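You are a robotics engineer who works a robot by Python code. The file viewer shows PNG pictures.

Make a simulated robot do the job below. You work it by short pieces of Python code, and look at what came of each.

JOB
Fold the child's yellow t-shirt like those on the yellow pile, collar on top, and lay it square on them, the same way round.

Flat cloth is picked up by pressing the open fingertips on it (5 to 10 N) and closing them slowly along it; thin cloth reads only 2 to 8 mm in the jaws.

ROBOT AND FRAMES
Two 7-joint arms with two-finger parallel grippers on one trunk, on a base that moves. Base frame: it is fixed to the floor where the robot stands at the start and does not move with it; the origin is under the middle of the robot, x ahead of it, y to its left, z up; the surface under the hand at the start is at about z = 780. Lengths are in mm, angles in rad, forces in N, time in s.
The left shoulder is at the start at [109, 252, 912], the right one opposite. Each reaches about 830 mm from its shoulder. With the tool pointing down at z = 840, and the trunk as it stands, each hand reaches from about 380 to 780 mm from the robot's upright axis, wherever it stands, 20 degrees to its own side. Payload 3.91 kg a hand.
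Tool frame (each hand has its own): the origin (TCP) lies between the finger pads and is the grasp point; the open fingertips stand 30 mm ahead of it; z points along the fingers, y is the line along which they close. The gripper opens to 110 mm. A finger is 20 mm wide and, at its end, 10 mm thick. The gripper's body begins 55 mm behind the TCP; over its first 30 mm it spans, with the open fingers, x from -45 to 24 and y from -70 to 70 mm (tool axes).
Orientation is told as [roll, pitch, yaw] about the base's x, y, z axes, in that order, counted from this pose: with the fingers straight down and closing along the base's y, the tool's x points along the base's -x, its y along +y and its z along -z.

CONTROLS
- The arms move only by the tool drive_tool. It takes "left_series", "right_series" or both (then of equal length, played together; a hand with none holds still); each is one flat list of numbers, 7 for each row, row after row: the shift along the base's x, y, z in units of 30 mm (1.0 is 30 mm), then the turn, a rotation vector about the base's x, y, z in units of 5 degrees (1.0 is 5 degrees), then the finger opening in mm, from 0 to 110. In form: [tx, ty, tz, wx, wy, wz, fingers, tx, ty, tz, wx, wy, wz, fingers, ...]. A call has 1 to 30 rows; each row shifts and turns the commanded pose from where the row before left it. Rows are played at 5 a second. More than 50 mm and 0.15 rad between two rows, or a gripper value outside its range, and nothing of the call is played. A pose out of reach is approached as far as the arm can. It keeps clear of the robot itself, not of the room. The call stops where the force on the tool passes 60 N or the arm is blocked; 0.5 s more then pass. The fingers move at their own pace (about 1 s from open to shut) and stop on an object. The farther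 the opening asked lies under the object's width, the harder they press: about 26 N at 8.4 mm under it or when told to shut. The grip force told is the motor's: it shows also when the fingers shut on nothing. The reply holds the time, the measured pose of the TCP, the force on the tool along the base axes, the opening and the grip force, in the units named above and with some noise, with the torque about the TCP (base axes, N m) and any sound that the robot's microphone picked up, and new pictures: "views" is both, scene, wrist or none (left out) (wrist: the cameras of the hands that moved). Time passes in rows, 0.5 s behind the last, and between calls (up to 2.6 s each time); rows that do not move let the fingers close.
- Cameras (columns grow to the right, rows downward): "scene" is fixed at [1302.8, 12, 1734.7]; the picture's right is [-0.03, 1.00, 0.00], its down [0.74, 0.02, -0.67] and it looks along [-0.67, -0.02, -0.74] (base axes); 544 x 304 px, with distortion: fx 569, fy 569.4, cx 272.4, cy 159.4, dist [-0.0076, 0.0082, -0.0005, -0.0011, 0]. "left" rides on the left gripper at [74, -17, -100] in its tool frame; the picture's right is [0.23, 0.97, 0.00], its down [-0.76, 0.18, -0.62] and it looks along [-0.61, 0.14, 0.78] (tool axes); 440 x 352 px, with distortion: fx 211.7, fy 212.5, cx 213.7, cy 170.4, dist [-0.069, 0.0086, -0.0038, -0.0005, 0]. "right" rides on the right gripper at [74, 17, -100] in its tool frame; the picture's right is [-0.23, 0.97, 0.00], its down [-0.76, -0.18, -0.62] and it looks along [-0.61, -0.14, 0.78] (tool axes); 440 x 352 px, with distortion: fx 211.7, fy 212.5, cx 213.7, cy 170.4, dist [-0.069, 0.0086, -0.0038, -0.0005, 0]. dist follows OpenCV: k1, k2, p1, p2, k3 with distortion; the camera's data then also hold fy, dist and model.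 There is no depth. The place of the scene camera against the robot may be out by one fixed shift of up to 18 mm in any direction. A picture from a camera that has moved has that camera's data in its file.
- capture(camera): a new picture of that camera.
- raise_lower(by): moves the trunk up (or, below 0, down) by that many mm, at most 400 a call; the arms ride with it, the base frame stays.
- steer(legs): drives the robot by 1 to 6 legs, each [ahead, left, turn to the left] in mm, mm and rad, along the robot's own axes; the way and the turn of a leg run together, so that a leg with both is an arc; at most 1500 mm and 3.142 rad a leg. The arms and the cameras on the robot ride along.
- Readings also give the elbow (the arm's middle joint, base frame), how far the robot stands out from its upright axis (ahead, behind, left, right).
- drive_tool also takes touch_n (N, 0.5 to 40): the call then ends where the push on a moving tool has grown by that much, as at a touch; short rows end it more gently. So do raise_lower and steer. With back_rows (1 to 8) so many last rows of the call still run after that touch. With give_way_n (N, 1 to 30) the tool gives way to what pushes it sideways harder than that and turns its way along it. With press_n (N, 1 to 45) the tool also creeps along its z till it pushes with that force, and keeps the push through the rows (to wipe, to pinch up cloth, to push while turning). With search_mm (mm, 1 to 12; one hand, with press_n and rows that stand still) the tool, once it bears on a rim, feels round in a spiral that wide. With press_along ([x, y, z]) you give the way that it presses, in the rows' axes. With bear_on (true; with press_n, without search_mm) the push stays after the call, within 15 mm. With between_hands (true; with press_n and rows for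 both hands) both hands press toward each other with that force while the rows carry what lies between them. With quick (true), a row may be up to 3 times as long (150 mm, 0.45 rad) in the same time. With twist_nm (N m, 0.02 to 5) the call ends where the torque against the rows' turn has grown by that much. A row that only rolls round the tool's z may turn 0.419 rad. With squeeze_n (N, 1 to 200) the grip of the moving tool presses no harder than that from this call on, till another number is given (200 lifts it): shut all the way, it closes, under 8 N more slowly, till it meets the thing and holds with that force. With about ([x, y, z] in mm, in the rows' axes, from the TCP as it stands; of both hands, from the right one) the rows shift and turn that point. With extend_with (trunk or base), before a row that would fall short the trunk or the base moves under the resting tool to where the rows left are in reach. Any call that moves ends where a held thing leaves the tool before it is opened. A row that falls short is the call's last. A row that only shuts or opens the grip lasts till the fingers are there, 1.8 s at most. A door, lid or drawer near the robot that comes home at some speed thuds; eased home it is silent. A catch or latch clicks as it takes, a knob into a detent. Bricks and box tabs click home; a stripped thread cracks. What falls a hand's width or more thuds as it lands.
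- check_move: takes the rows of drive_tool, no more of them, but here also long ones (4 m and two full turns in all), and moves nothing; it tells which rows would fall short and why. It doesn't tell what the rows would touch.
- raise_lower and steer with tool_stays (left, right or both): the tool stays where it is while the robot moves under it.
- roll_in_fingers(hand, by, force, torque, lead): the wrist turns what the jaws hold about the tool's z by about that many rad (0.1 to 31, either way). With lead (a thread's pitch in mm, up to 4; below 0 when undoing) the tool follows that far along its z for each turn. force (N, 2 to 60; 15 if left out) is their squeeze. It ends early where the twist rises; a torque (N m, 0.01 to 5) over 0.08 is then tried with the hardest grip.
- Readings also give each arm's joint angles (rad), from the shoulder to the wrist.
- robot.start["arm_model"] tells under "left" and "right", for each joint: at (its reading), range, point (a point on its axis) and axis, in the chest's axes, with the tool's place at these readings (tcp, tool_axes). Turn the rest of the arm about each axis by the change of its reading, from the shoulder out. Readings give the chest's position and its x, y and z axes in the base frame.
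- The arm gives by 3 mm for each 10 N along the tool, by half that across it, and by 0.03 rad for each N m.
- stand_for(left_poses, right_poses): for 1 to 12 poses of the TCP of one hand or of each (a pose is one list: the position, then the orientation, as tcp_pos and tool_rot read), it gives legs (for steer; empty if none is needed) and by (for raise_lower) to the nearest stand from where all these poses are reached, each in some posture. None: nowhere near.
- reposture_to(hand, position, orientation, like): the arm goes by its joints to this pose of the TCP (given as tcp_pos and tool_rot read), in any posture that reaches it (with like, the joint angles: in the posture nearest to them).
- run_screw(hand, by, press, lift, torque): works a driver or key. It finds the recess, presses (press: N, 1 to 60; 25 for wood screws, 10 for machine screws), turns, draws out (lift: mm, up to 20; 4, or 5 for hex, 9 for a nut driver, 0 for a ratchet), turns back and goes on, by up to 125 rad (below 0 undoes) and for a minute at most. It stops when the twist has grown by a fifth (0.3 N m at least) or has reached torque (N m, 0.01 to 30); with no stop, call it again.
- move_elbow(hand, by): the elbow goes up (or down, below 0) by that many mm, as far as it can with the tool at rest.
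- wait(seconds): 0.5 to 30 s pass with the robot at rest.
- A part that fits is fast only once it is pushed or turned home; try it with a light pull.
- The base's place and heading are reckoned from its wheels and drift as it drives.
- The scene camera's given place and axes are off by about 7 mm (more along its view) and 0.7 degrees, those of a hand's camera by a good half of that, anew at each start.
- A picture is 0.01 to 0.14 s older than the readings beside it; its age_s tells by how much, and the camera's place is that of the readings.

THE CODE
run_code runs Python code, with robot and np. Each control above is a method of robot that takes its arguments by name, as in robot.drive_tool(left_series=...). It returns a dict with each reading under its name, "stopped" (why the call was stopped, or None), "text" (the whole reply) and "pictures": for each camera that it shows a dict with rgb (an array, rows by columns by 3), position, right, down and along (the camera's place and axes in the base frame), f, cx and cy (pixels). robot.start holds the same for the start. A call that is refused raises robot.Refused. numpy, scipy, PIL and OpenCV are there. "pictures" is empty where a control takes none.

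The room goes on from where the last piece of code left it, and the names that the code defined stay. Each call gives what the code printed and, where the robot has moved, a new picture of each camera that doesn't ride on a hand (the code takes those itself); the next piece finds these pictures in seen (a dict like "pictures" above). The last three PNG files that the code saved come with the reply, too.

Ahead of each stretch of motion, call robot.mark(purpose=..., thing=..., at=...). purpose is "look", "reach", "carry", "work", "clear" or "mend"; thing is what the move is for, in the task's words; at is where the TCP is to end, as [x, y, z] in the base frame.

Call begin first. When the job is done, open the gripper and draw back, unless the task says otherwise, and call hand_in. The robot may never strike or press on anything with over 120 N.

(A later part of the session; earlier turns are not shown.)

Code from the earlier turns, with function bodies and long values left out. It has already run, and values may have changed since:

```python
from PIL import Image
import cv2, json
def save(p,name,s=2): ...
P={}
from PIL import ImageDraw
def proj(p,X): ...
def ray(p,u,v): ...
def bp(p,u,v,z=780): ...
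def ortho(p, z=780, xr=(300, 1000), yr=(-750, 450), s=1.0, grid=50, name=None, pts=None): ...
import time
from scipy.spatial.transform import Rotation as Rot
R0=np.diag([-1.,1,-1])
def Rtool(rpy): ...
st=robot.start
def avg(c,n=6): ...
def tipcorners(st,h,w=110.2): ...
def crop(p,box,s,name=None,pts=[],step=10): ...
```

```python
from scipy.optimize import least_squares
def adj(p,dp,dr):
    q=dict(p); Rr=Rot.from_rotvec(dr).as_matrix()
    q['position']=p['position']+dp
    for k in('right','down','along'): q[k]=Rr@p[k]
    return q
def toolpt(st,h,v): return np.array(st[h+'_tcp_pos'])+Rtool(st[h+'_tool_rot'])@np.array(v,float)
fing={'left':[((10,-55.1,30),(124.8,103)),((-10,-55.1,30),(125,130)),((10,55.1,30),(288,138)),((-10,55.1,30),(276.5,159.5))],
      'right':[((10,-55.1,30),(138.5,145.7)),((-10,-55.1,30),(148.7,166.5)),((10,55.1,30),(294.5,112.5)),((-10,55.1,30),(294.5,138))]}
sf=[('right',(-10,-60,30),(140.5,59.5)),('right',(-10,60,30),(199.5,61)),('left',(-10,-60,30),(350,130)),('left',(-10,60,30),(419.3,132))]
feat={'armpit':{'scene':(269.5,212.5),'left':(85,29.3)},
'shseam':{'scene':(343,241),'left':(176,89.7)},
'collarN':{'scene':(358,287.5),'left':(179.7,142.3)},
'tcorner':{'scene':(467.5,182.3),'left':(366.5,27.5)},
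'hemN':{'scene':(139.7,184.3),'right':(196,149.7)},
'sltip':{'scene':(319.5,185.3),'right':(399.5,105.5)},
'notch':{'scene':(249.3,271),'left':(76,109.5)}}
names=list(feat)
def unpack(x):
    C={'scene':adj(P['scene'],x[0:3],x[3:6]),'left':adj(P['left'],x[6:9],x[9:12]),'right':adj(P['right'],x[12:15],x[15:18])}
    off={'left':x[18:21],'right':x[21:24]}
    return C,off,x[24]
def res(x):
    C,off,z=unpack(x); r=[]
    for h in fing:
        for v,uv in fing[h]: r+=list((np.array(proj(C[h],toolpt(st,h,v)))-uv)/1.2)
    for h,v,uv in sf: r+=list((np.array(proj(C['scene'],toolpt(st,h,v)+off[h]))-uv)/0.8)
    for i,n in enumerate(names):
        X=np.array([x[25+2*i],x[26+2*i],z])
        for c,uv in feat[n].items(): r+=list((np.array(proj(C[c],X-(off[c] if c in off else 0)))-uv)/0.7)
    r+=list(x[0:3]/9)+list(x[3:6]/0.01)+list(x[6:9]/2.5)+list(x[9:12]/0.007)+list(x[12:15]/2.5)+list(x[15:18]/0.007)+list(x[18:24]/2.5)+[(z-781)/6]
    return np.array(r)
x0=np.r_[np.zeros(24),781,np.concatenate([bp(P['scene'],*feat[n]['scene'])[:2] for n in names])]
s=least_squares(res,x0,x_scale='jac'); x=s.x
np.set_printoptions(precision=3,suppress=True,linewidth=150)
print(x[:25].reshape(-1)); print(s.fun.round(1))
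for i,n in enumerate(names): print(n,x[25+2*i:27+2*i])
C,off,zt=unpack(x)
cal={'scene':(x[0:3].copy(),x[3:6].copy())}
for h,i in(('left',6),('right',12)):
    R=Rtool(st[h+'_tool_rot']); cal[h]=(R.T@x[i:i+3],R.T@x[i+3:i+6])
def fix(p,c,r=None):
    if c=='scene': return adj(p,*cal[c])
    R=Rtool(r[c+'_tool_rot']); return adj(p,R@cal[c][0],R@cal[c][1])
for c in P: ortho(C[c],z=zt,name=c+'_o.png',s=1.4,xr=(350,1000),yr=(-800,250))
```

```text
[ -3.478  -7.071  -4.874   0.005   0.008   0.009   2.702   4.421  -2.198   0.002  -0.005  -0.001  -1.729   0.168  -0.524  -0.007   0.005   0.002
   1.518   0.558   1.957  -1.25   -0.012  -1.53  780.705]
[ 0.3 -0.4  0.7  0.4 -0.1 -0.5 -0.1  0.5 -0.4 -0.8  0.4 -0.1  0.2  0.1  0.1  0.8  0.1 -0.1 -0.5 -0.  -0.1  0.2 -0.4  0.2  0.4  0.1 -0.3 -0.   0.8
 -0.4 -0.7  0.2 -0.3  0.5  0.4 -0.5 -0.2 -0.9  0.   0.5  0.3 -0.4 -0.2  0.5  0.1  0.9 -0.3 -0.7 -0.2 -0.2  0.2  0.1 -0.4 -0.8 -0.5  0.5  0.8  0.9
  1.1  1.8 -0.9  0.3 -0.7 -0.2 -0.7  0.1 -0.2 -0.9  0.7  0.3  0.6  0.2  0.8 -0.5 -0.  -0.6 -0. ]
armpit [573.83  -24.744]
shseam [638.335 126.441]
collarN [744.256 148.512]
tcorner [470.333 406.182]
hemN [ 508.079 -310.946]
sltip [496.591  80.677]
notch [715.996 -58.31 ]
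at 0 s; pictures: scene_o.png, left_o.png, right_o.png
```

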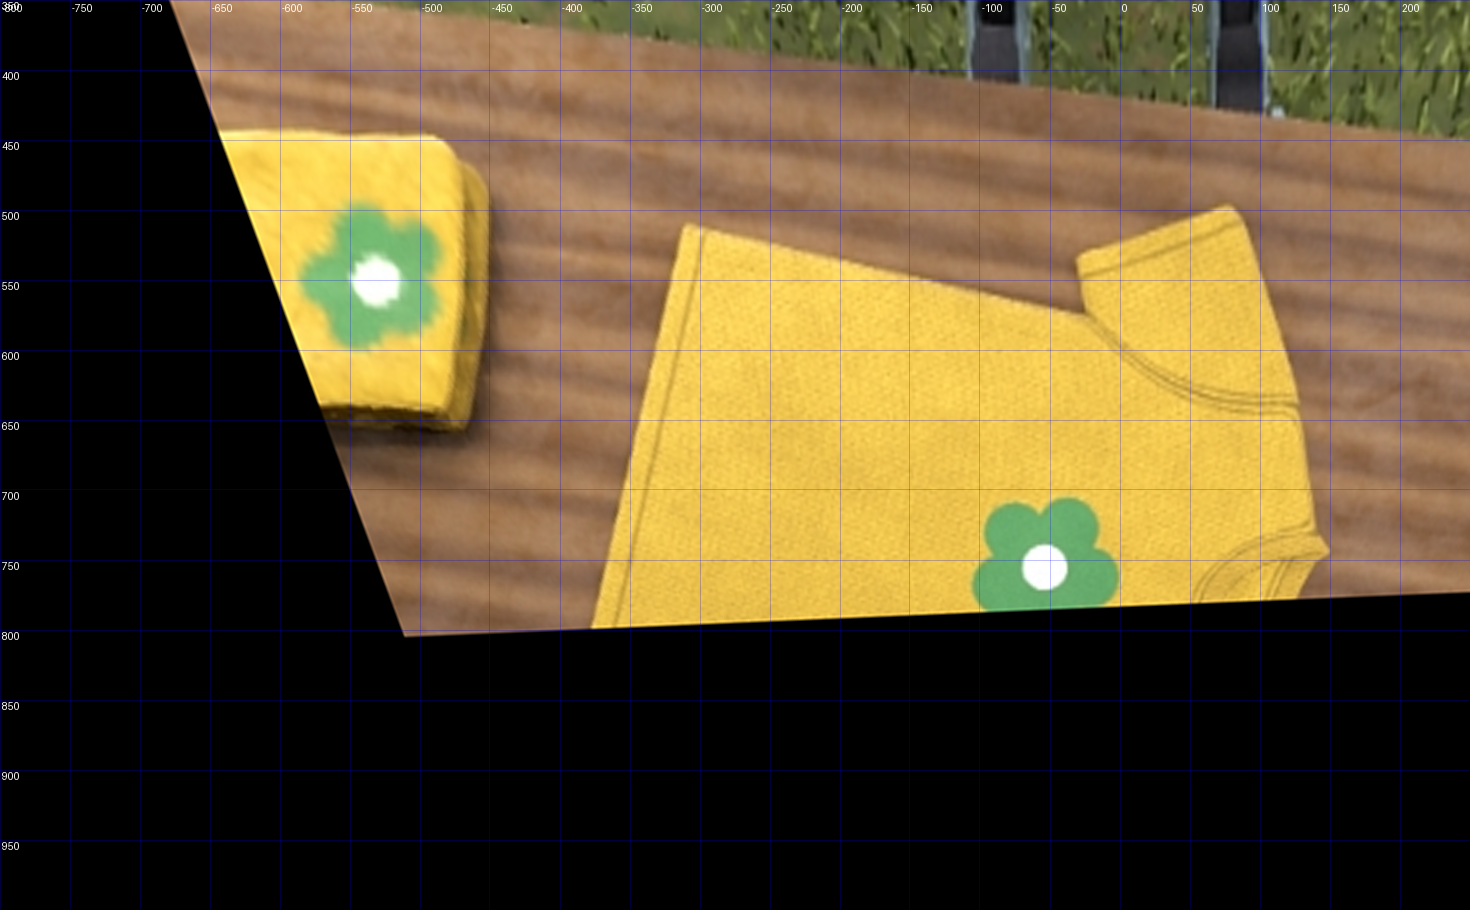

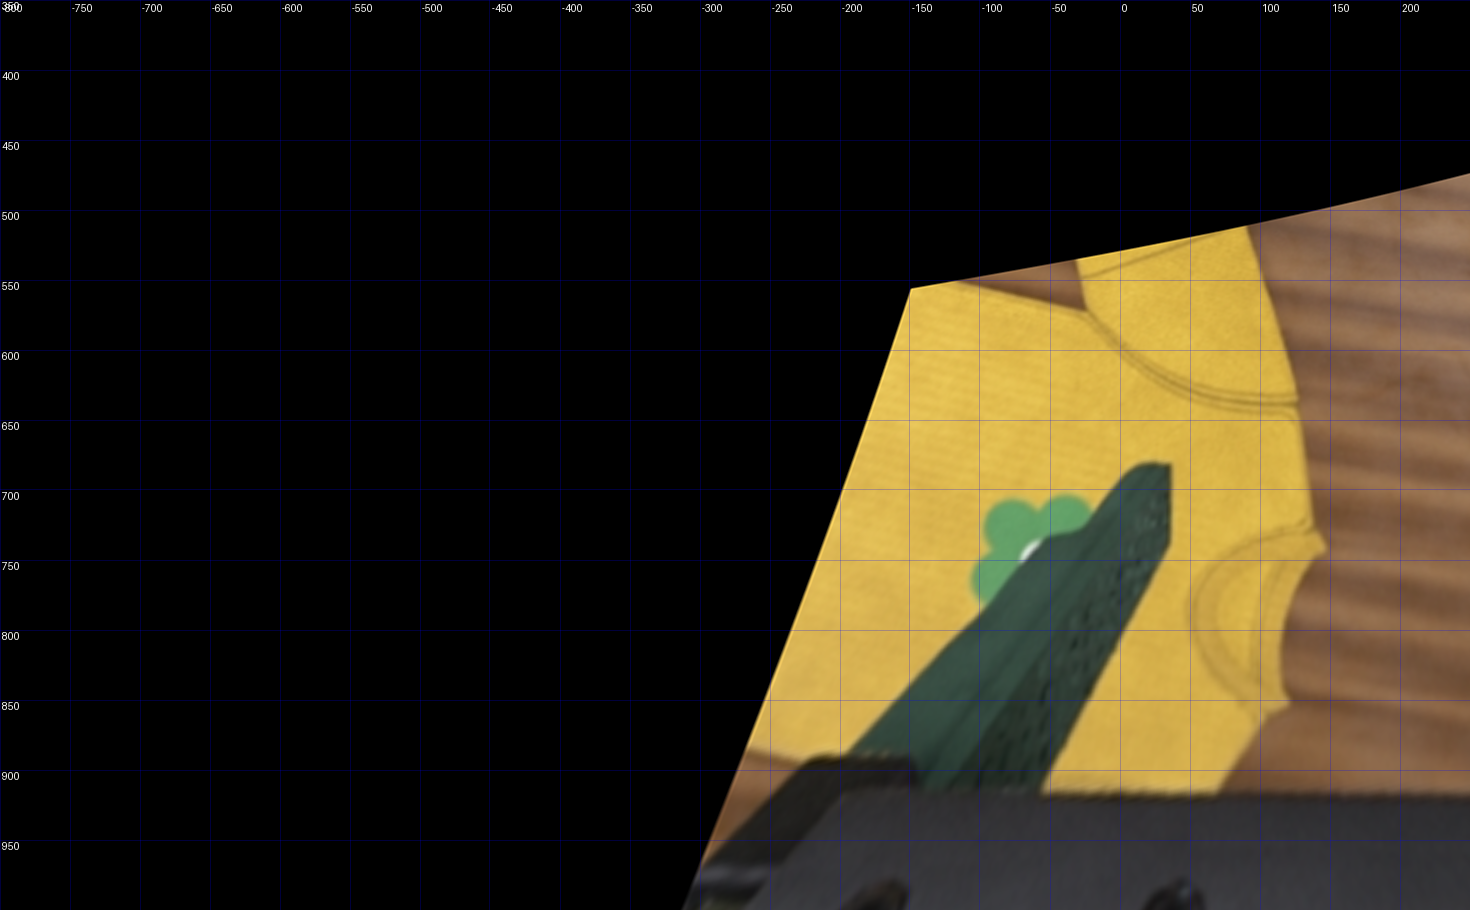

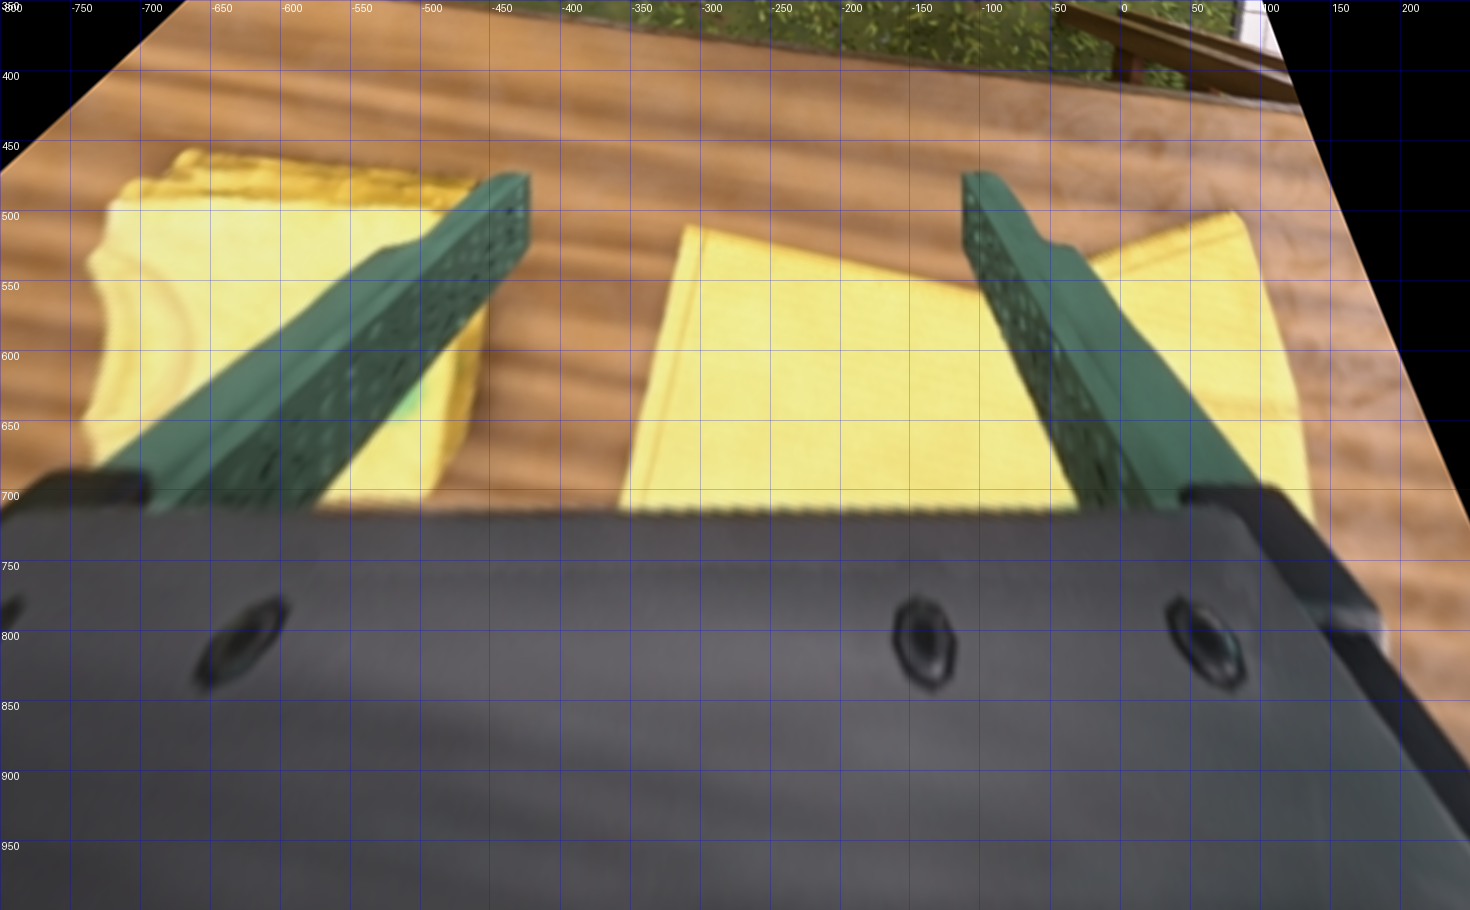

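```python
ortho(C['scene'],z=816,name='a.png',s=3.5,xr=(430,720),yr=(-750,-400),grid=25)
ortho(C['right'],z=816,name='b.png',s=3.5,xr=(430,720),yr=(-750,-400),grid=25)
th=np.radians(12.93)
A=np.array([np.sin(th),np.cos(th),0]); B=np.array([np.cos(th),-np.sin(th),0]); Z=np.array([0,0,1.])
O=np.array([508.1,-310.9,0])+183.6*B
def S(a,b,z=0): return O+a*A+b*B+z*Z
for n,(a,b) in dict(hemN=(0,-183.6),hemF=(0,183.6),slN=(379,-282),slF=(379,282),shN=(455,-155),shF=(455,155),cN=(478,-95),cF=(478,95)).items(): print(n,S(a,b))
yaw=-th
L=[list(S(370,250,811))+[0,0,yaw],list(S(370,-250,811))+[0,0,yaw],list(S(370,-60,811))+[0,0,yaw],list(S(370,95,980))+[0,0,yaw]]
Rr=[list(S(20,165,811))+[0,0,yaw],list(S(20,-165,811))+[0,0,yaw]]
print(robot.stand_for(left_poses=L,right_poses=Rr)['text'])
L=[list(S(370,250,811))+[0,0,yaw+np.pi/2],list(S(370,-250,811))+[0,0,yaw+np.pi/2],list(S(370,-60,811))+[0,0,yaw+np.pi/2]]
Rr=[list(S(20,165,811))+[0,0,yaw+np.pi/2],list(S(20,-165,811))+[0,0,yaw+np.pi/2]]
print(robot.stand_for(left_poses=L,right_poses=Rr)['text'])
L=[list(S(370,250,811))+[0,0,yaw-np.pi/2],list(S(370,-250,811))+[0,0,yaw-np.pi/2],list(S(370,-60,811))+[0,0,yaw-np.pi/2]]
print(robot.stand_for(left_poses=L,right_poses=Rr)['text'])
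```

```text
hemN [ 508.1 -310.9    0. ]
hemF [ 865.989 -393.065    0.   ]
slN [497.     80.508   0.   ]
slF [1046.7    -45.693    0.   ]
shN [637.786 126.164   0.   ]
shF [939.926  56.798   0.   ]
cN [701.411 135.155   0.   ]
cF [886.593  92.64    0.   ]
legs: None
by: None
legs: None
by: None
legs: None
by: None
at 0 s; pictures: scene, a.png, b.png
```

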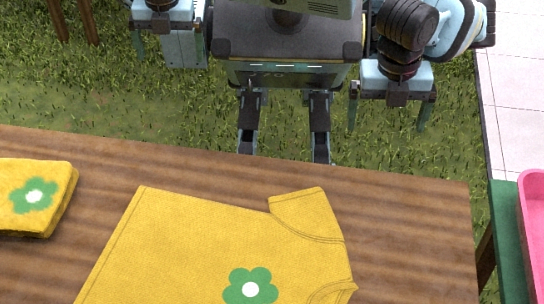

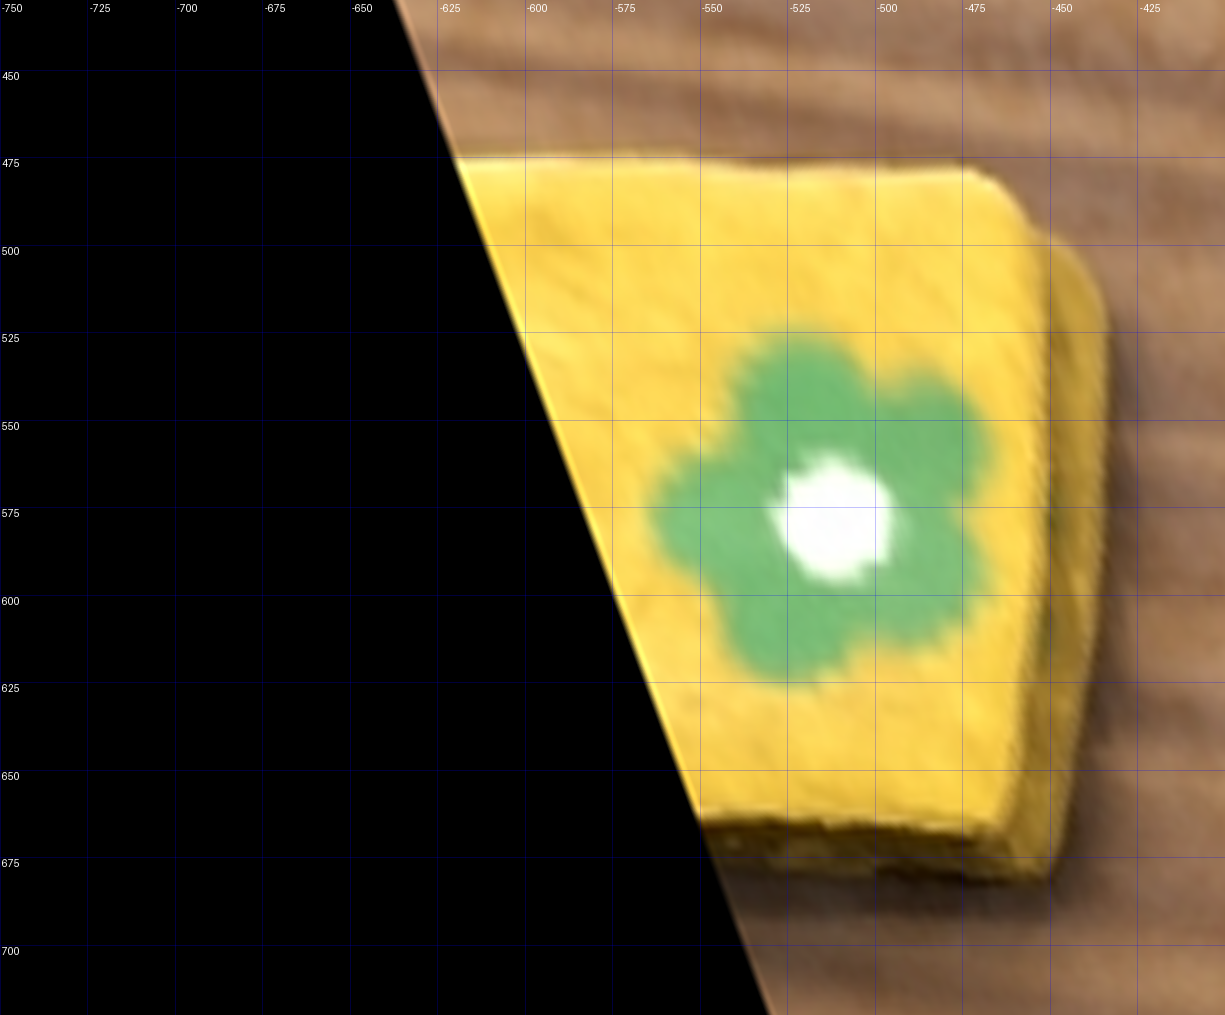

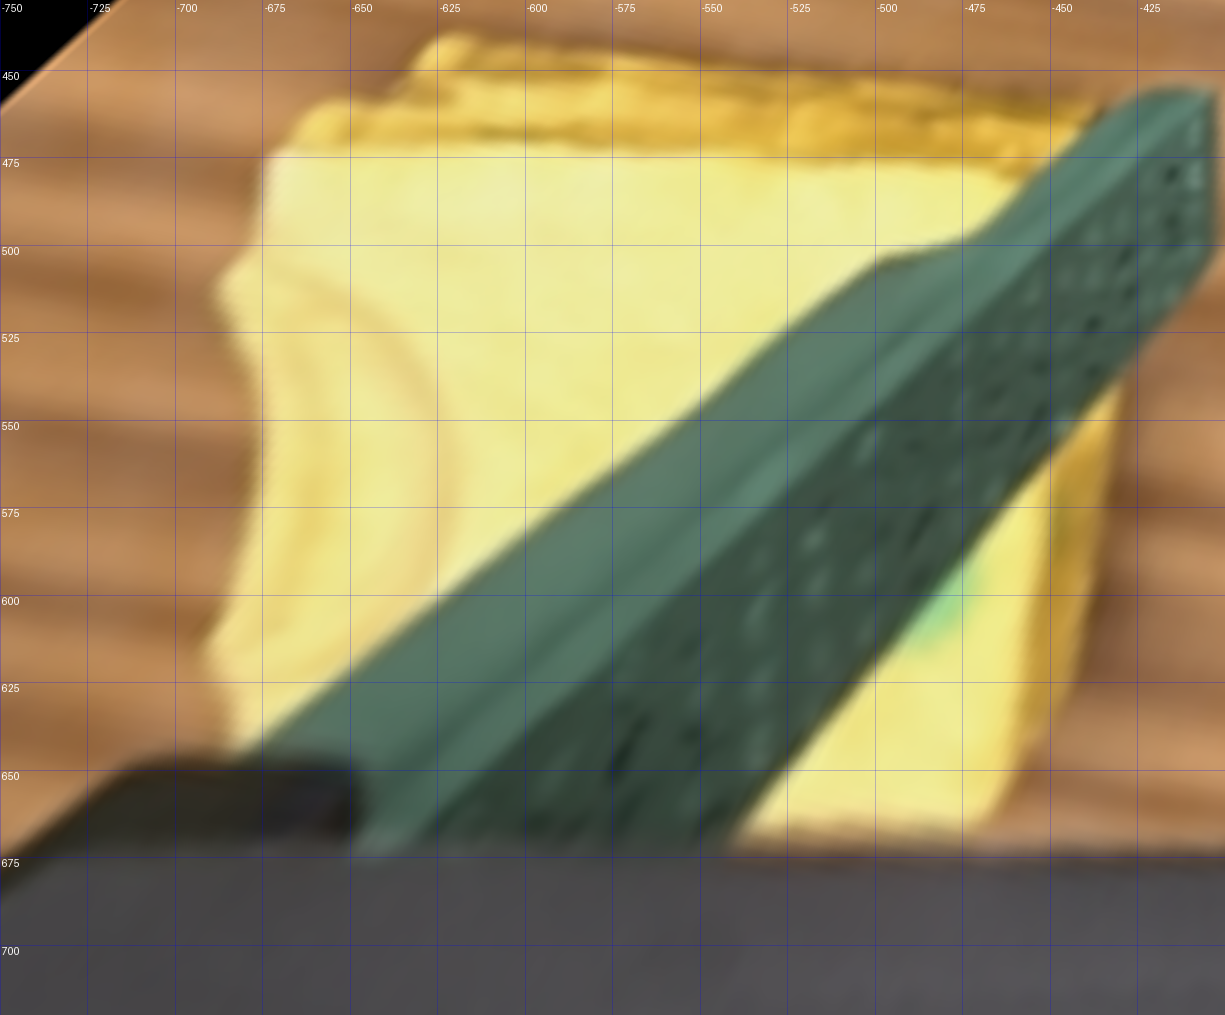

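```python
AM=st['arm_model']
def fkc(h,q):
    m=AM[h]; R=np.eye(3); t=np.zeros(3); axs=[];pts=[]
    for i in range(7):
        ax=np.array(m['axis'][i]); ax=ax/np.linalg.norm(ax); p=np.array(m['point'][i])
        axs.append(R@ax); pts.append(R@p+t)
        Ri=cv2.Rodrigues(ax*(q[i]-m['at'][i]))[0]
        t=R@(p-Ri@p)+t; R=R@Ri
    return R@np.array(m['tcp'])+t, R@np.array(m['tool_axes']).T, np.array(axs), np.array(pts)
def chest(r): return np.array(r['chest position']), np.array(r['chest axes']).T
cp,cR=chest(st)
for h in AM:
    p,R,ax,pts=fkc(h,st[h+'_joint angles']); print(cp+cR@p, (cR@R).round(3), (pts@cR.T+cp).round(0))
def ik(h,pos,R,ch,q0,it=60,marg=0.03):
    cp,cR=ch; pt=cR.T@(pos-cp); Rt=cR.T@R
    lo,hi=np.array(AM[h]['range']).T; lo=lo+marg; hi=hi-marg
    q=np.clip(np.array(q0,float),lo,hi)
    for k in range(it):
        p,Rc,ax,pts=fkc(h,q)
        e=np.r_[(pt-p)/300,cv2.Rodrigues(Rt@Rc.T)[0].ravel()]
        if np.linalg.norm(e)<1e-3: break
        J=np.r_[np.cross(ax,p-pts).T/300,ax.T]
        act=np.ones(7,bool)
        for _ in range(3):
            Ja=J*act; dq=Ja.T@np.linalg.solve(Ja@Ja.T+0.003*np.eye(6),e)
            b=((q<=lo+1e-6)&(dq<0))|((q>=hi-1e-6)&(dq>0))
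            if not (b&act).any(): break
            act&=~b
        n=np.abs(dq).max()
        q=np.clip(q+dq*min(1,0.4/max(n,1e-9)),lo,hi)
    return q,np.linalg.norm(e)
rng=np.random.default_rng(0)
def ikall(h,pos,R,ch,n=6):
    lo,hi=np.array(AM[h]['range']).T
    for k in range(n):
        q,e=ik(h,pos,R,ch,st[h+'_joint angles'] if k==0 else rng.uniform(lo,hi),it=40)
        if e<3e-3: return q,k
    return None,None
t0=time.time()
for yw in(0,-90,90):
    print('left yaw',yw)
    for y in(100,200,300):
        print(y,' '.join(f"{x}:{ikall('left',np.array([x,y,811.]),Rtool([0,0,np.radians(yw)]),(cp,cR))[1]}" for x in range(250,901,50)))
print(time.time()-t0)
```

```text
[ 570.95   174.787 1064.05 ] [[-1.    -0.001 -0.001]
 [-0.001  1.     0.006]
 [ 0.001  0.006 -1.   ]] [[ 108.  182.  913.]
 [ 108.  252.  913.]
 [ 180.  289.  971.]
 [ 359.  347. 1112.]
 [ 437.  307. 1166.]
 [ 571.  174. 1254.]
 [ 571.  174. 1199.]]
[ 362.689 -237.951 1045.463] [[-1.     0.003  0.007]
 [ 0.003  1.     0.004]
 [-0.007  0.004 -1.   ]] [[ 108. -182.  913.]
 [ 108. -252.  913.]
 [ 119. -321.  984.]
 [ 165. -466. 1163.]
 [ 235. -402. 1203.]
 [ 361. -239. 1235.]
 [ 362. -238. 1180.]]
left yaw 0
100 250:None 300:None 350:0 400:0 450:0 500:0 550:0 600:0 650:0 700:0 750:None 800:None 850:None 900:None
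200 250:None 300:None 350:None 400:0 450:0 500:0 550:0 600:0 650:0 700:0 750:None 800:None 850:None 900:None
300 250:None 300:None 350:None 400:0 450:0 500:0 550:0 600:0 650:0 700:0 750:None 800:None 850:None 900:None
left yaw -90
100 250:None 300:None 350:0 400:1 450:5 500:5 550:2 600:1 650:4 700:4 750:None 800:None 850:None 900:None
200 250:None 300:None 350:None 400:2 450:5 500:1 550:2 600:1 650:5 700:None 750:None 800:None 850:None 900:None
300 250:None 300:None 350:None 400:4 450:3 500:1 550:2 600:2 650:1 700:1 750:None 800:None 850:None 900:None
left yaw 90
100 250:None 300:None 350:0 400:0 450:0 500:0 550:0 600:0 650:0 700:0 750:None 800:None 850:None 900:None
200 250:None 300:None 350:None 400:0 450:0 500:0 550:0 600:0 650:0 700:0 750:None 800:None 850:None 900:None
300 250:None 300:None 350:None 400:0 450:0 500:0 550:0 600:0 650:0 700:0 750:None 800:None 850:None 900:None
4.1004297733306885
at 0 s; pictures: none, as the robot has not moved
```

```python
from scipy.interpolate import CubicSpline, PchipInterpolator
last=dict(st)
def upd(r):
    global last
    last=dict(last); last.update({k:v for k,v in r.items() if k!='pictures'}); return r
def show(r):
    print('t',r.get('t'),'stopped',r.get('stopped'))
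    for h in('left','right'):
        if h+'_tcp_pos' in r: print(h,r[h+'_tcp_pos'],np.degrees(r[h+'_tool_rot']).round(1),'F',r.get(h+'_ft_force'),'w',r.get(h+'_gripper_width'),r.get(h+'_gripper_force'),'q',r.get(h+'_joint angles'))
    for k in r:
        if 'sound' in k or 'heard' in k: print(k,r[k])
def RZ(yaw,pitch=0,roll=0): return Rot.from_euler('xyz',[roll,pitch,yaw],degrees=True)
def cur(h): return np.array(last[h+'_tcp_pos']),Rot.from_euler('xyz',last[h+'_tool_rot'])
def rows_from(p0,R0_,poses):
    out=[]
    for p,R,w in poses:
        out+=list((np.array(p)-p0)/30)+list(np.degrees((R*R0_.inv()).as_rotvec())/5)+[float(np.clip(w,0,110))]
        p0=np.array(p); R0_=R
    return [float(v) for v in out]
def ease(n,k=0.6):
    t=np.arange(1,n+1)/n; return (1-k)*t+k*(1-np.cos(np.pi*t))/2
def path(p0,Rs,w0,wps,n,ts=None,k=0.8):
    # wps: list of (pos,Rot,opening); smooth curve through them
    pts=np.array([p0]+[w[0] for w in wps],float)
    if ts is None:
        d=np.r_[0,np.cumsum(np.linalg.norm(np.diff(pts,axis=0),axis=1)+1e-3)]; ts=d/d[-1]
    else: ts=np.r_[0,ts]
    rv=np.array([np.zeros(3)]+[(w[1]*Rs.inv()).as_rotvec() for w in wps]); ws=np.array([w0]+[w[2] for w in wps],float)
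    u=ease(n,k); fp=PchipInterpolator(ts,pts); fr=PchipInterpolator(ts,rv)
    return [(fp(t),Rot.from_rotvec(fr(t))*Rs,float(np.interp(t,ts,ws))) for t in u]
def plan(h,wps,n,w0=None,ts=None,k=0.8):
    p0,Rs=cur(h)
    if w0 is None: w0=min(110,last[h+'_gripper_width'])
    return rows_from(p0,Rs,path(p0,Rs,w0,wps,n,ts,k))
def mx(rows):
    a=np.array(rows).reshape(-1,7); return (np.linalg.norm(a[:,:3],axis=1).max()*30).round(1),np.radians(np.linalg.norm(a[:,3:6],axis=1).max()*5).round(3)
gL=S(347,-246); gR=S(24,-183.6+7+21)
print(gL,gR)
RL=RZ(18); RR=RZ(-102.9)
ls=plan('left',[(gL+[0,0,880]+np.array([8,18,0]),RL,56),(gL+[0,0,826],RL,50)],15)
rs=plan('right',[(gR+[0,0,880]+np.array([-18,6,0]),RZ(-88),50),(gR+[0,0,826],RR,42)],15)
print(mx(ls),mx(rs))
print(robot.check_move(left_series=ls,right_series=rs)['text'])
# whole near fold, coarse
pL=[(gL+[0,0,826],RL,50),([440,70,860],RL,0),([400,80,900],RL,0),([500,75,1000],RL,0),([600,70,1030],RL,0),([700,65,840],RL,0)]
pR=[(gR+[0,0,826],RR,42),([490,-285,830],RR,0),([465,-270,850],RR,0),([520,-270,900],RR,0),([580,-275,920],RR,0),([590,-275,830],RR,0)]
print(robot.check_move(left_series=rows_from(*cur('left'),pL),right_series=rows_from(*cur('right'),pR))['text'])
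```

```text
[524.927  41.264   0.   ] [ 540.76  -293.774    0.   ]
(np.float64(26.8), np.float64(0.045)) (np.float64(28.1), np.float64(0.18))
every row is in reach
every row is in reach
at 0 s; pictures: scene
```

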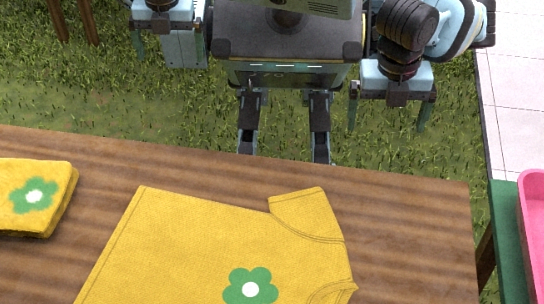

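```python
def drive(ls=None,rs=None,**kw):
    a={}
    if ls is not None: a['left_series']=ls
    if rs is not None: a['right_series']=rs
    r=robot.drive_tool(**a,**kw); upd(r); show(r); return r
def cap(c,n=2):
    rs_=[robot.capture(camera=c) for i in range(n)]
    r=rs_[-1]; upd(r); p=dict(r['pictures'][c]); p['rgb']=np.mean([q['pictures'][c]['rgb'].astype(float) for q in rs_],0).round().astype(np.uint8)
    return fix(p,c,last)
def side(ps,name,s=2):
    ims=[Image.fromarray(p['rgb']).resize((p['rgb'].shape[1]*s,p['rgb'].shape[0]*s),Image.LANCZOS) for p in ps]
    I=Image.new('RGB',(sum(i.width for i in ims),max(i.height for i in ims))); x=0
    for i in ims: I.paste(i,(x,0)); x+=i.width
    I.save(name)
ls=plan('left',[(gL+[0,0,880]+np.array([8,18,0]),RL,56),(gL+[0,0,826],RL,50)],18,k=0.6)
rs=plan('right',[(gR+[0,0,880]+np.array([-18,6,0]),RZ(-84),50),(gR+[0,0,826],RR,42)],18,k=0.6)
print(mx(ls),mx(rs))
robot.mark(purpose='reach',thing="near sleeve and near hem corner of the yellow t-shirt",at=[float(gL[0]),float(gL[1]),812.])
r=drive(ls,rs)
pl,pr,ps=cap('left'),cap('right'),cap('scene')
side([pl,pr],'a.png')
ortho(pl,z=782,name='b.png',s=4,xr=(450,650),yr=(-70,150),grid=25,pts=[toolpt(last,'left',(x,y,30)) for x in(-10,10) for y in(-35,-25,25,35)])
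ortho(pr,z=782,name='c.png',s=4,xr=(450,650),yr=(-400,-180),grid=25,pts=[toolpt(last,'right',(x,y,30)) for x in(-10,10) for y in(-31,-21,21,31)])
```

```text
(np.float64(20.6), np.float64(0.035)) (np.float64(21.6), np.float64(0.134))
t 4.2 stopped None
left [524.4, 41.0, 825.9] [ 0.2 -0.2 17.9] F [0.2, -0.1, 0.2] w 50.0 0.0 q [2.658, 0.318, -1.744, 1.655, -1.218, 1.499, -1.536]
right [540.8, -294.0, 825.6] [   0.     0.  -103.1] F [-0.1, -0.2, -0.3] w 41.1 0.0 q [-0.017, 2.388, 0.707, 1.794, -1.028, 1.279, -0.648]
at 4 s; pictures: scene, a.png, b.png, c.png
```

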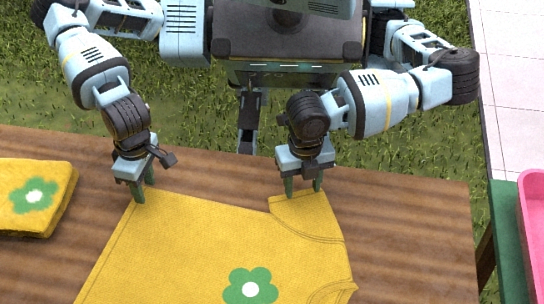

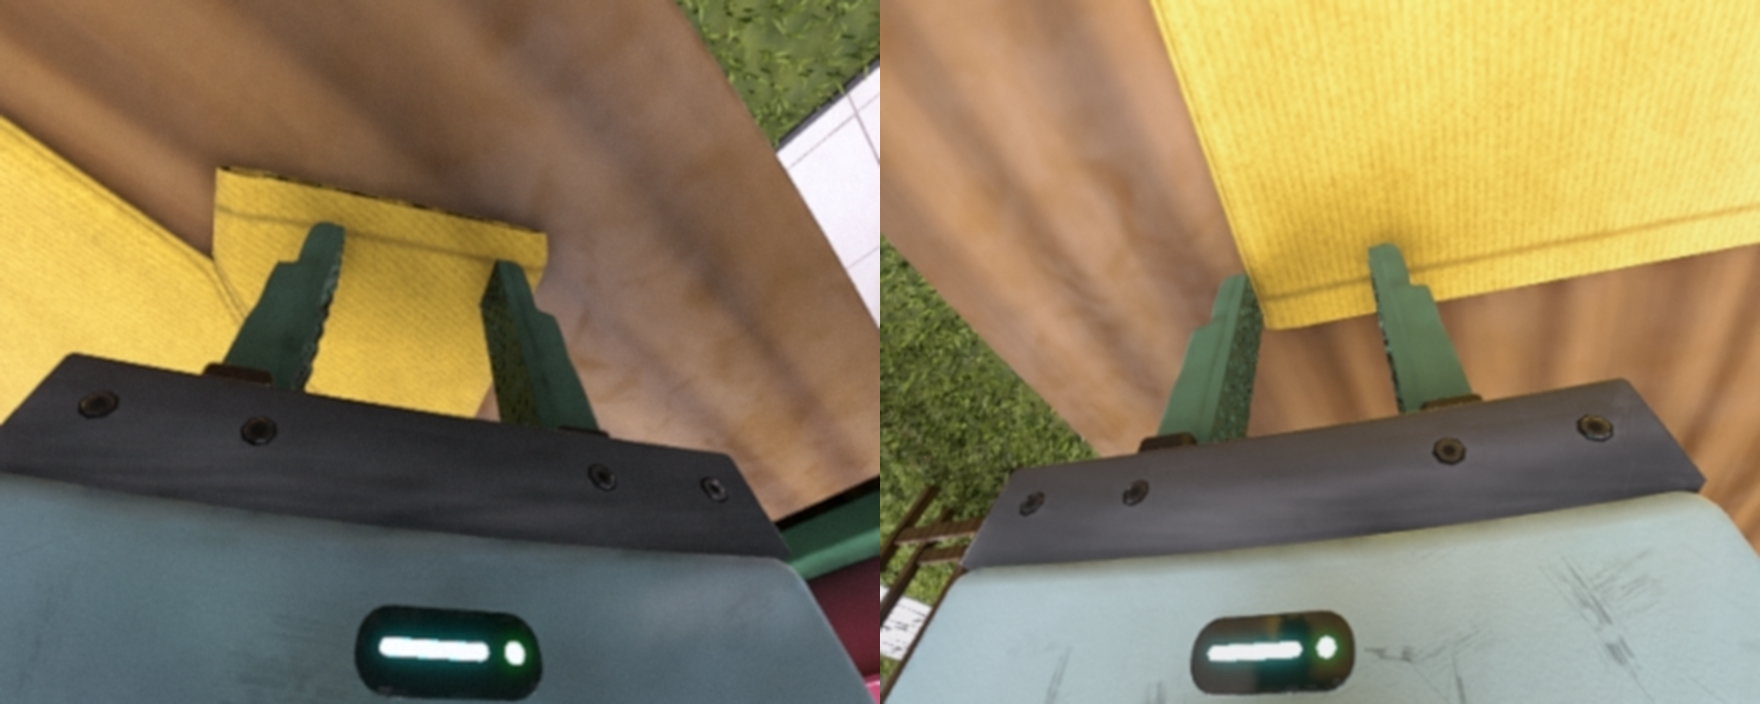

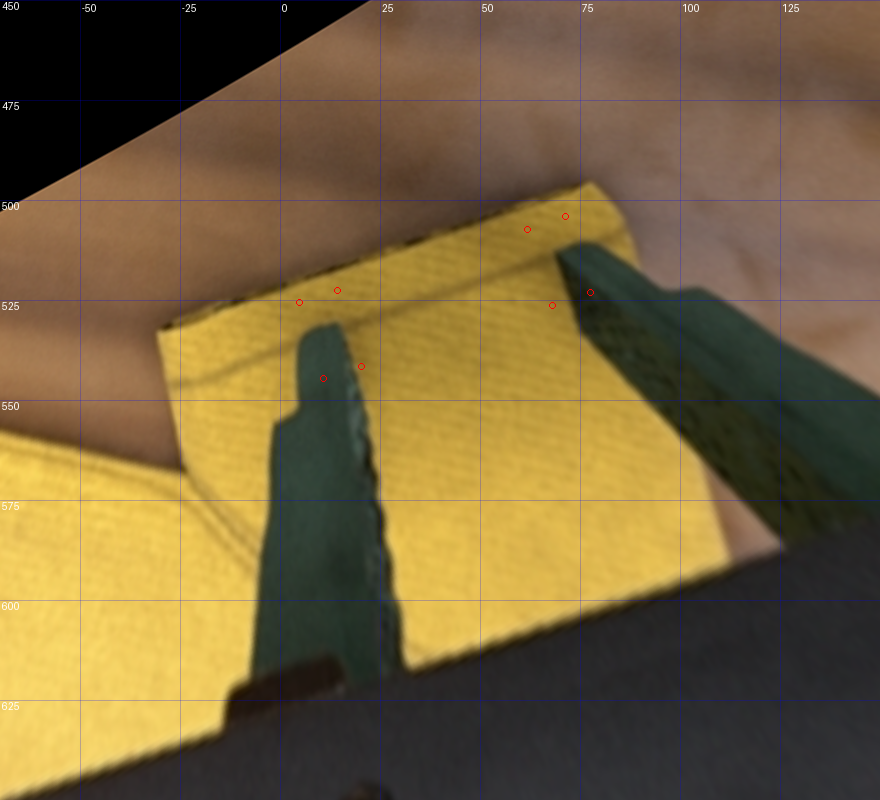

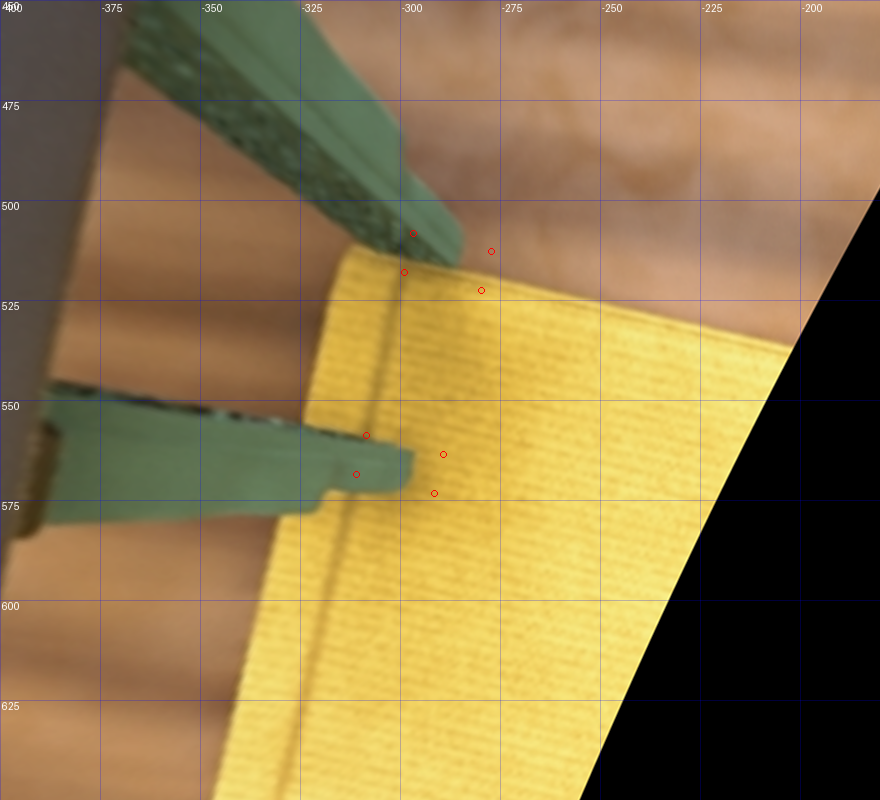

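```python
pl=cap('left',6)
crop(pl,(80,60,300,170),7,'a.png')
crop(C['left'],(115,115,205,200),10,'b.png')
crop(C['scene'],(290,255,370,304),14,'c.png')
```

```text
at 4 s; pictures: a.png, b.png, c.png
```

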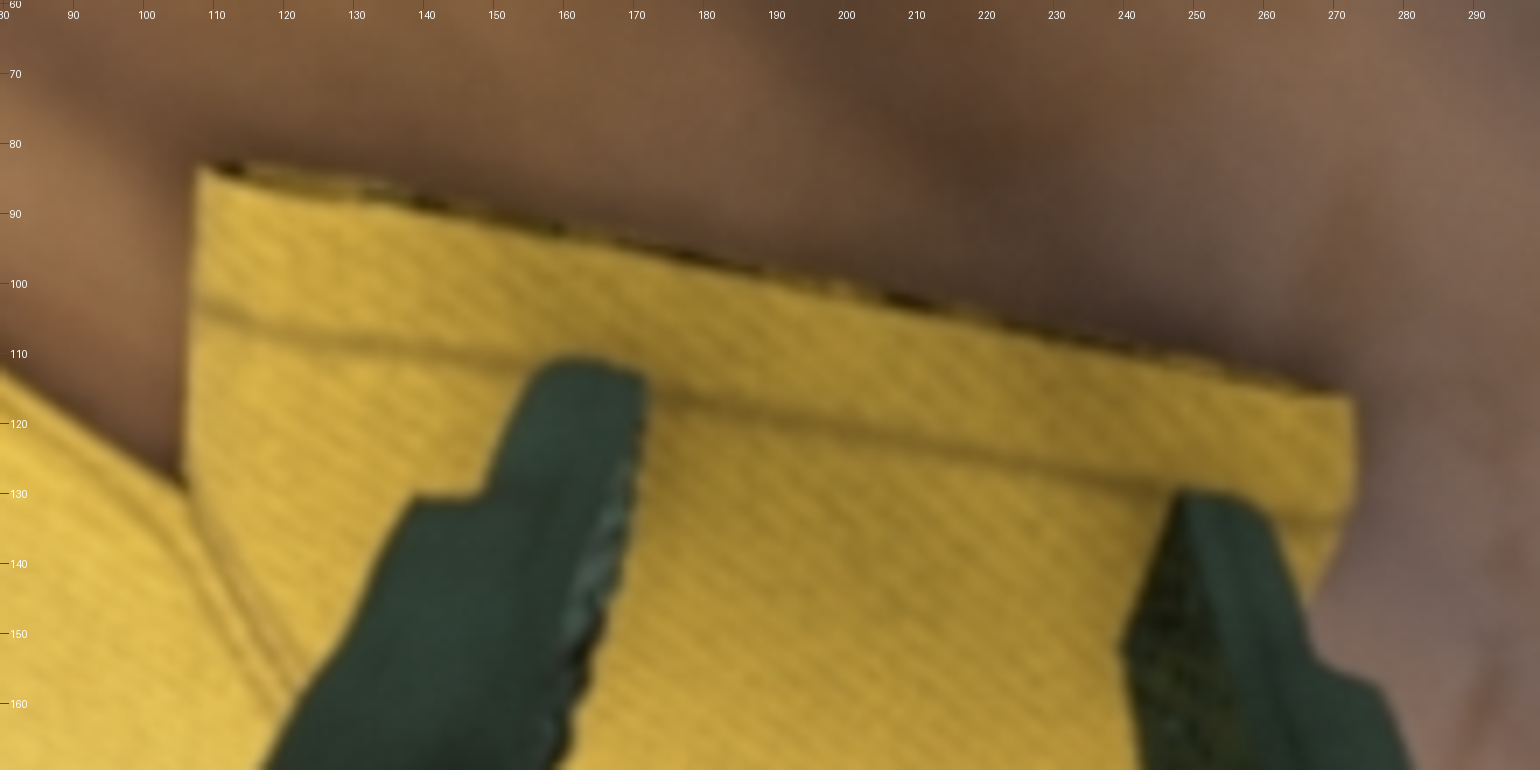

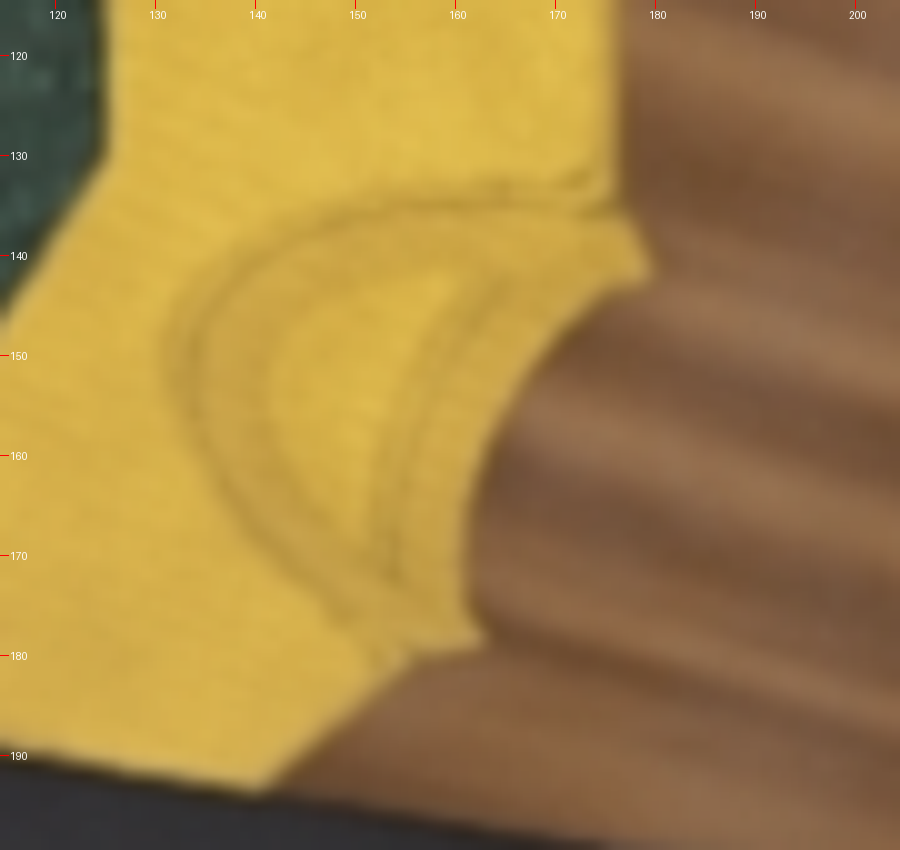

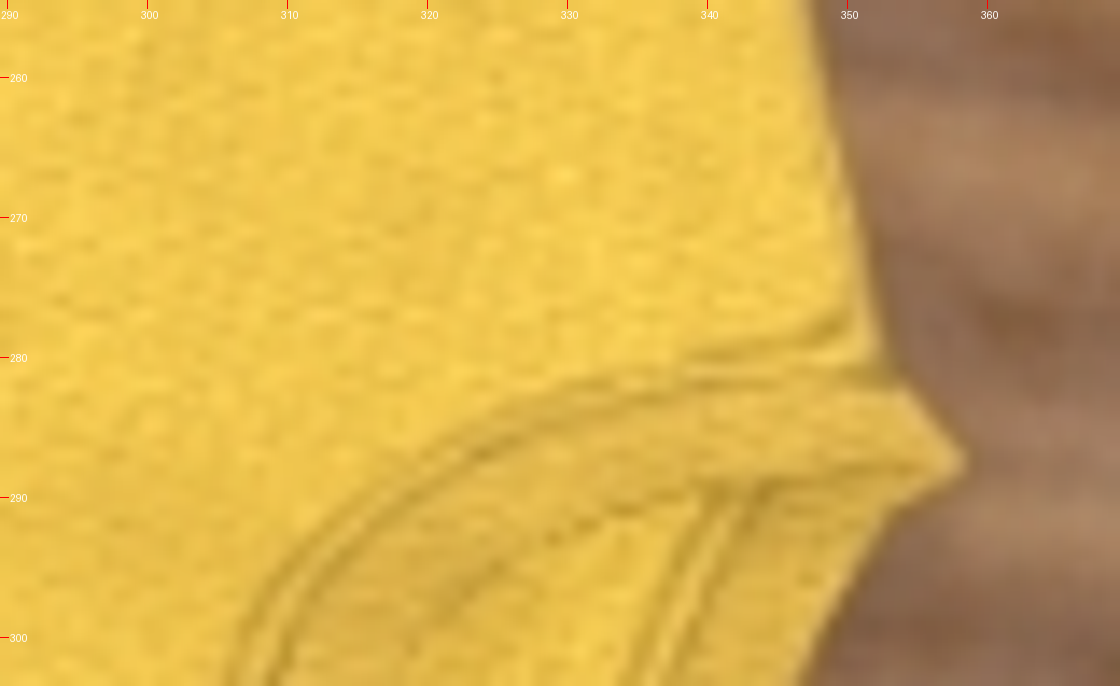

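```python
def chk(pL,pR):
    a={}
    if pL: a['left_series']=rows_from(*cur('left'),pL)
    if pR: a['right_series']=rows_from(*cur('right'),pR)
    t=robot.check_move(**a)['text']; print(t); return t
gL=S(455,-94); gR=S(22,-94); print(gL,gR)
pL=[(gL+[0,0,826],RZ(77),44),(gL+[0,0,811],RZ(77),0),([720,115,930],RZ(0,-15)*RZ(80),0),([750,120,1026],RZ(0,-25)*RZ(83),0),([620,125,920],RZ(0,-30)*RZ(88),0),([490,130,822],RZ(0,-30)*RZ(90),0),([450,130,880],RZ(0,-20)*RZ(90),40),
    ([680,130,850],RZ(90),40),([680,130,811],RZ(90),0),([580,130,930],RZ(90),0),([490,130,1030],RZ(90),0),([560,130,900],RZ(90),0),([670,130,820],RZ(90),0)]
pR=[(gR+[0,0,826],RZ(-103),44),(gR+[0,0,811],RZ(-103),0),([645,-306,890],RZ(0,-15)*RZ(-100),0),([700,-303,951],RZ(0,-25)*RZ(-97),0),([600,-303,880],RZ(0,-30)*RZ(-92),0),([490,-303,822],RZ(0,-30)*RZ(-90),0),([450,-303,880],RZ(0,-20)*RZ(-90),40),
    ([680,-303,850],RZ(-90),40),([680,-303,811],RZ(-90),0),([580,-303,900],RZ(-90),0),([500,-303,980],RZ(-90),0),([560,-303,880],RZ(-90),0),([670,-303,820],RZ(-90),0)]
chk(pL,pR)
def pair(c,phi,D,lean,z):
    # phi: direction (deg) from the right hand to the left hand
    e=np.array([np.cos(np.radians(phi)),np.sin(np.radians(phi)),0]); c=np.array([c[0],c[1],z])
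    return (c+e*D/2,RZ(phi)*RZ(0,lean),0),(c-e*D/2,RZ(phi)*RZ(0,-lean)*RZ(-180),0)
for lean in(12,20):
  for z in (1000,1100):
    seq=[pair((570,-60),60,220,lean,900),pair((570,-60),0,150,lean,850),pair((570,-60),0,150,lean,811)]+[pair((570,-60+p/3),p,150,lean,z) for p in range(0,181,30)]+[pair((570,100),180,150,lean,860)]
    print('lean',lean,'z',z); chk([s[0] for s in seq],[s[1] for s in seq])
```

```text
[697.239 112.514   0.   ] [ 600.351 -309.507    0.   ]
every row is in reach
lean 12 z 1000
left hand would fall short: row 2, 3, 4, 5, 6 (row 2: the arm would meet the robot's body; short by 47.0 mm and 0.454 rad; another posture of the arm reaches the last pose; with extend_with the robot looks for a place from which the rows are in reach)
right hand would fall short: row 2, 3, 4, 5, 6, 7, 8, 9, 10, 11 (row 2: joint 2 at its end (1 is at the shoulder); short by 45.0 mm and 0.419 rad; no clear posture reaches the last pose from here; it does with the base 141.0 mm ahead and 141.0 to the left and the trunk moved by -150.0; with extend_with the robot looks for a place from which the rows are in reach)
lean 12 z 1100
left hand would fall short: row 2, 3, 4, 5, 6, 7, 10 (row 2: the arm would meet the robot's body; short by 47.0 mm and 0.454 rad; another posture of the arm reaches the last pose; with extend_with the robot looks for a place from which the rows are in reach)
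right hand would fall short: row 2, 3, 4, 5, 6, 7, 8, 9, 10, 11 (row 2: joint 2 at its end (1 is at the shoulder); short by 45.0 mm and 0.419 rad; no clear posture reaches the last pose from here; it does with the base 141.0 mm ahead and 141.0 to the left and the trunk moved by -150.0; with extend_with the robot looks for a place from which the rows are in reach)
lean 20 z 1000
left hand would fall short: row 2, 3, 4, 5, 6 (row 2: the arm would meet the robot's body; short by 59.0 mm and 0.576 rad; another posture of the arm reaches the last pose; with extend_with the robot looks for a place from which the rows are in reach)
right hand would fall short: row 2, 3, 4, 5, 6, 7, 8, 9, 10, 11 (row 2: joint 2 at its end (1 is at the shoulder); short by 33.0 mm and 0.297 rad; no clear posture reaches the last pose from here; it does with the base 141.0 mm ahead and 141.0 to the left and the trunk moved by -150.0; with extend_with the robot looks for a place from which the rows are in reach)
lean 20 z 1100
left hand would fall short: row 2, 3, 4, 5, 6, 7, 10, 11 (row 2: the arm would meet the robot's body; short by 59.0 mm and 0.576 rad; another posture of the arm reaches the last pose; with extend_with the robot looks for a place from which the rows are in reach)
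right hand would fall short: row 2, 3, 4, 5, 6, 7, 8, 9, 10, 11 (row 2: joint 2 at its end (1 is at the shoulder); short by 33.0 mm and 0.297 rad; no clear posture reaches the last pose from here; it does with the base 141.0 mm ahead and 141.0 to the left and the trunk moved by -150.0; with extend_with the robot looks for a place from which the rows are in reach)
at 4 s; pictures: scene
```

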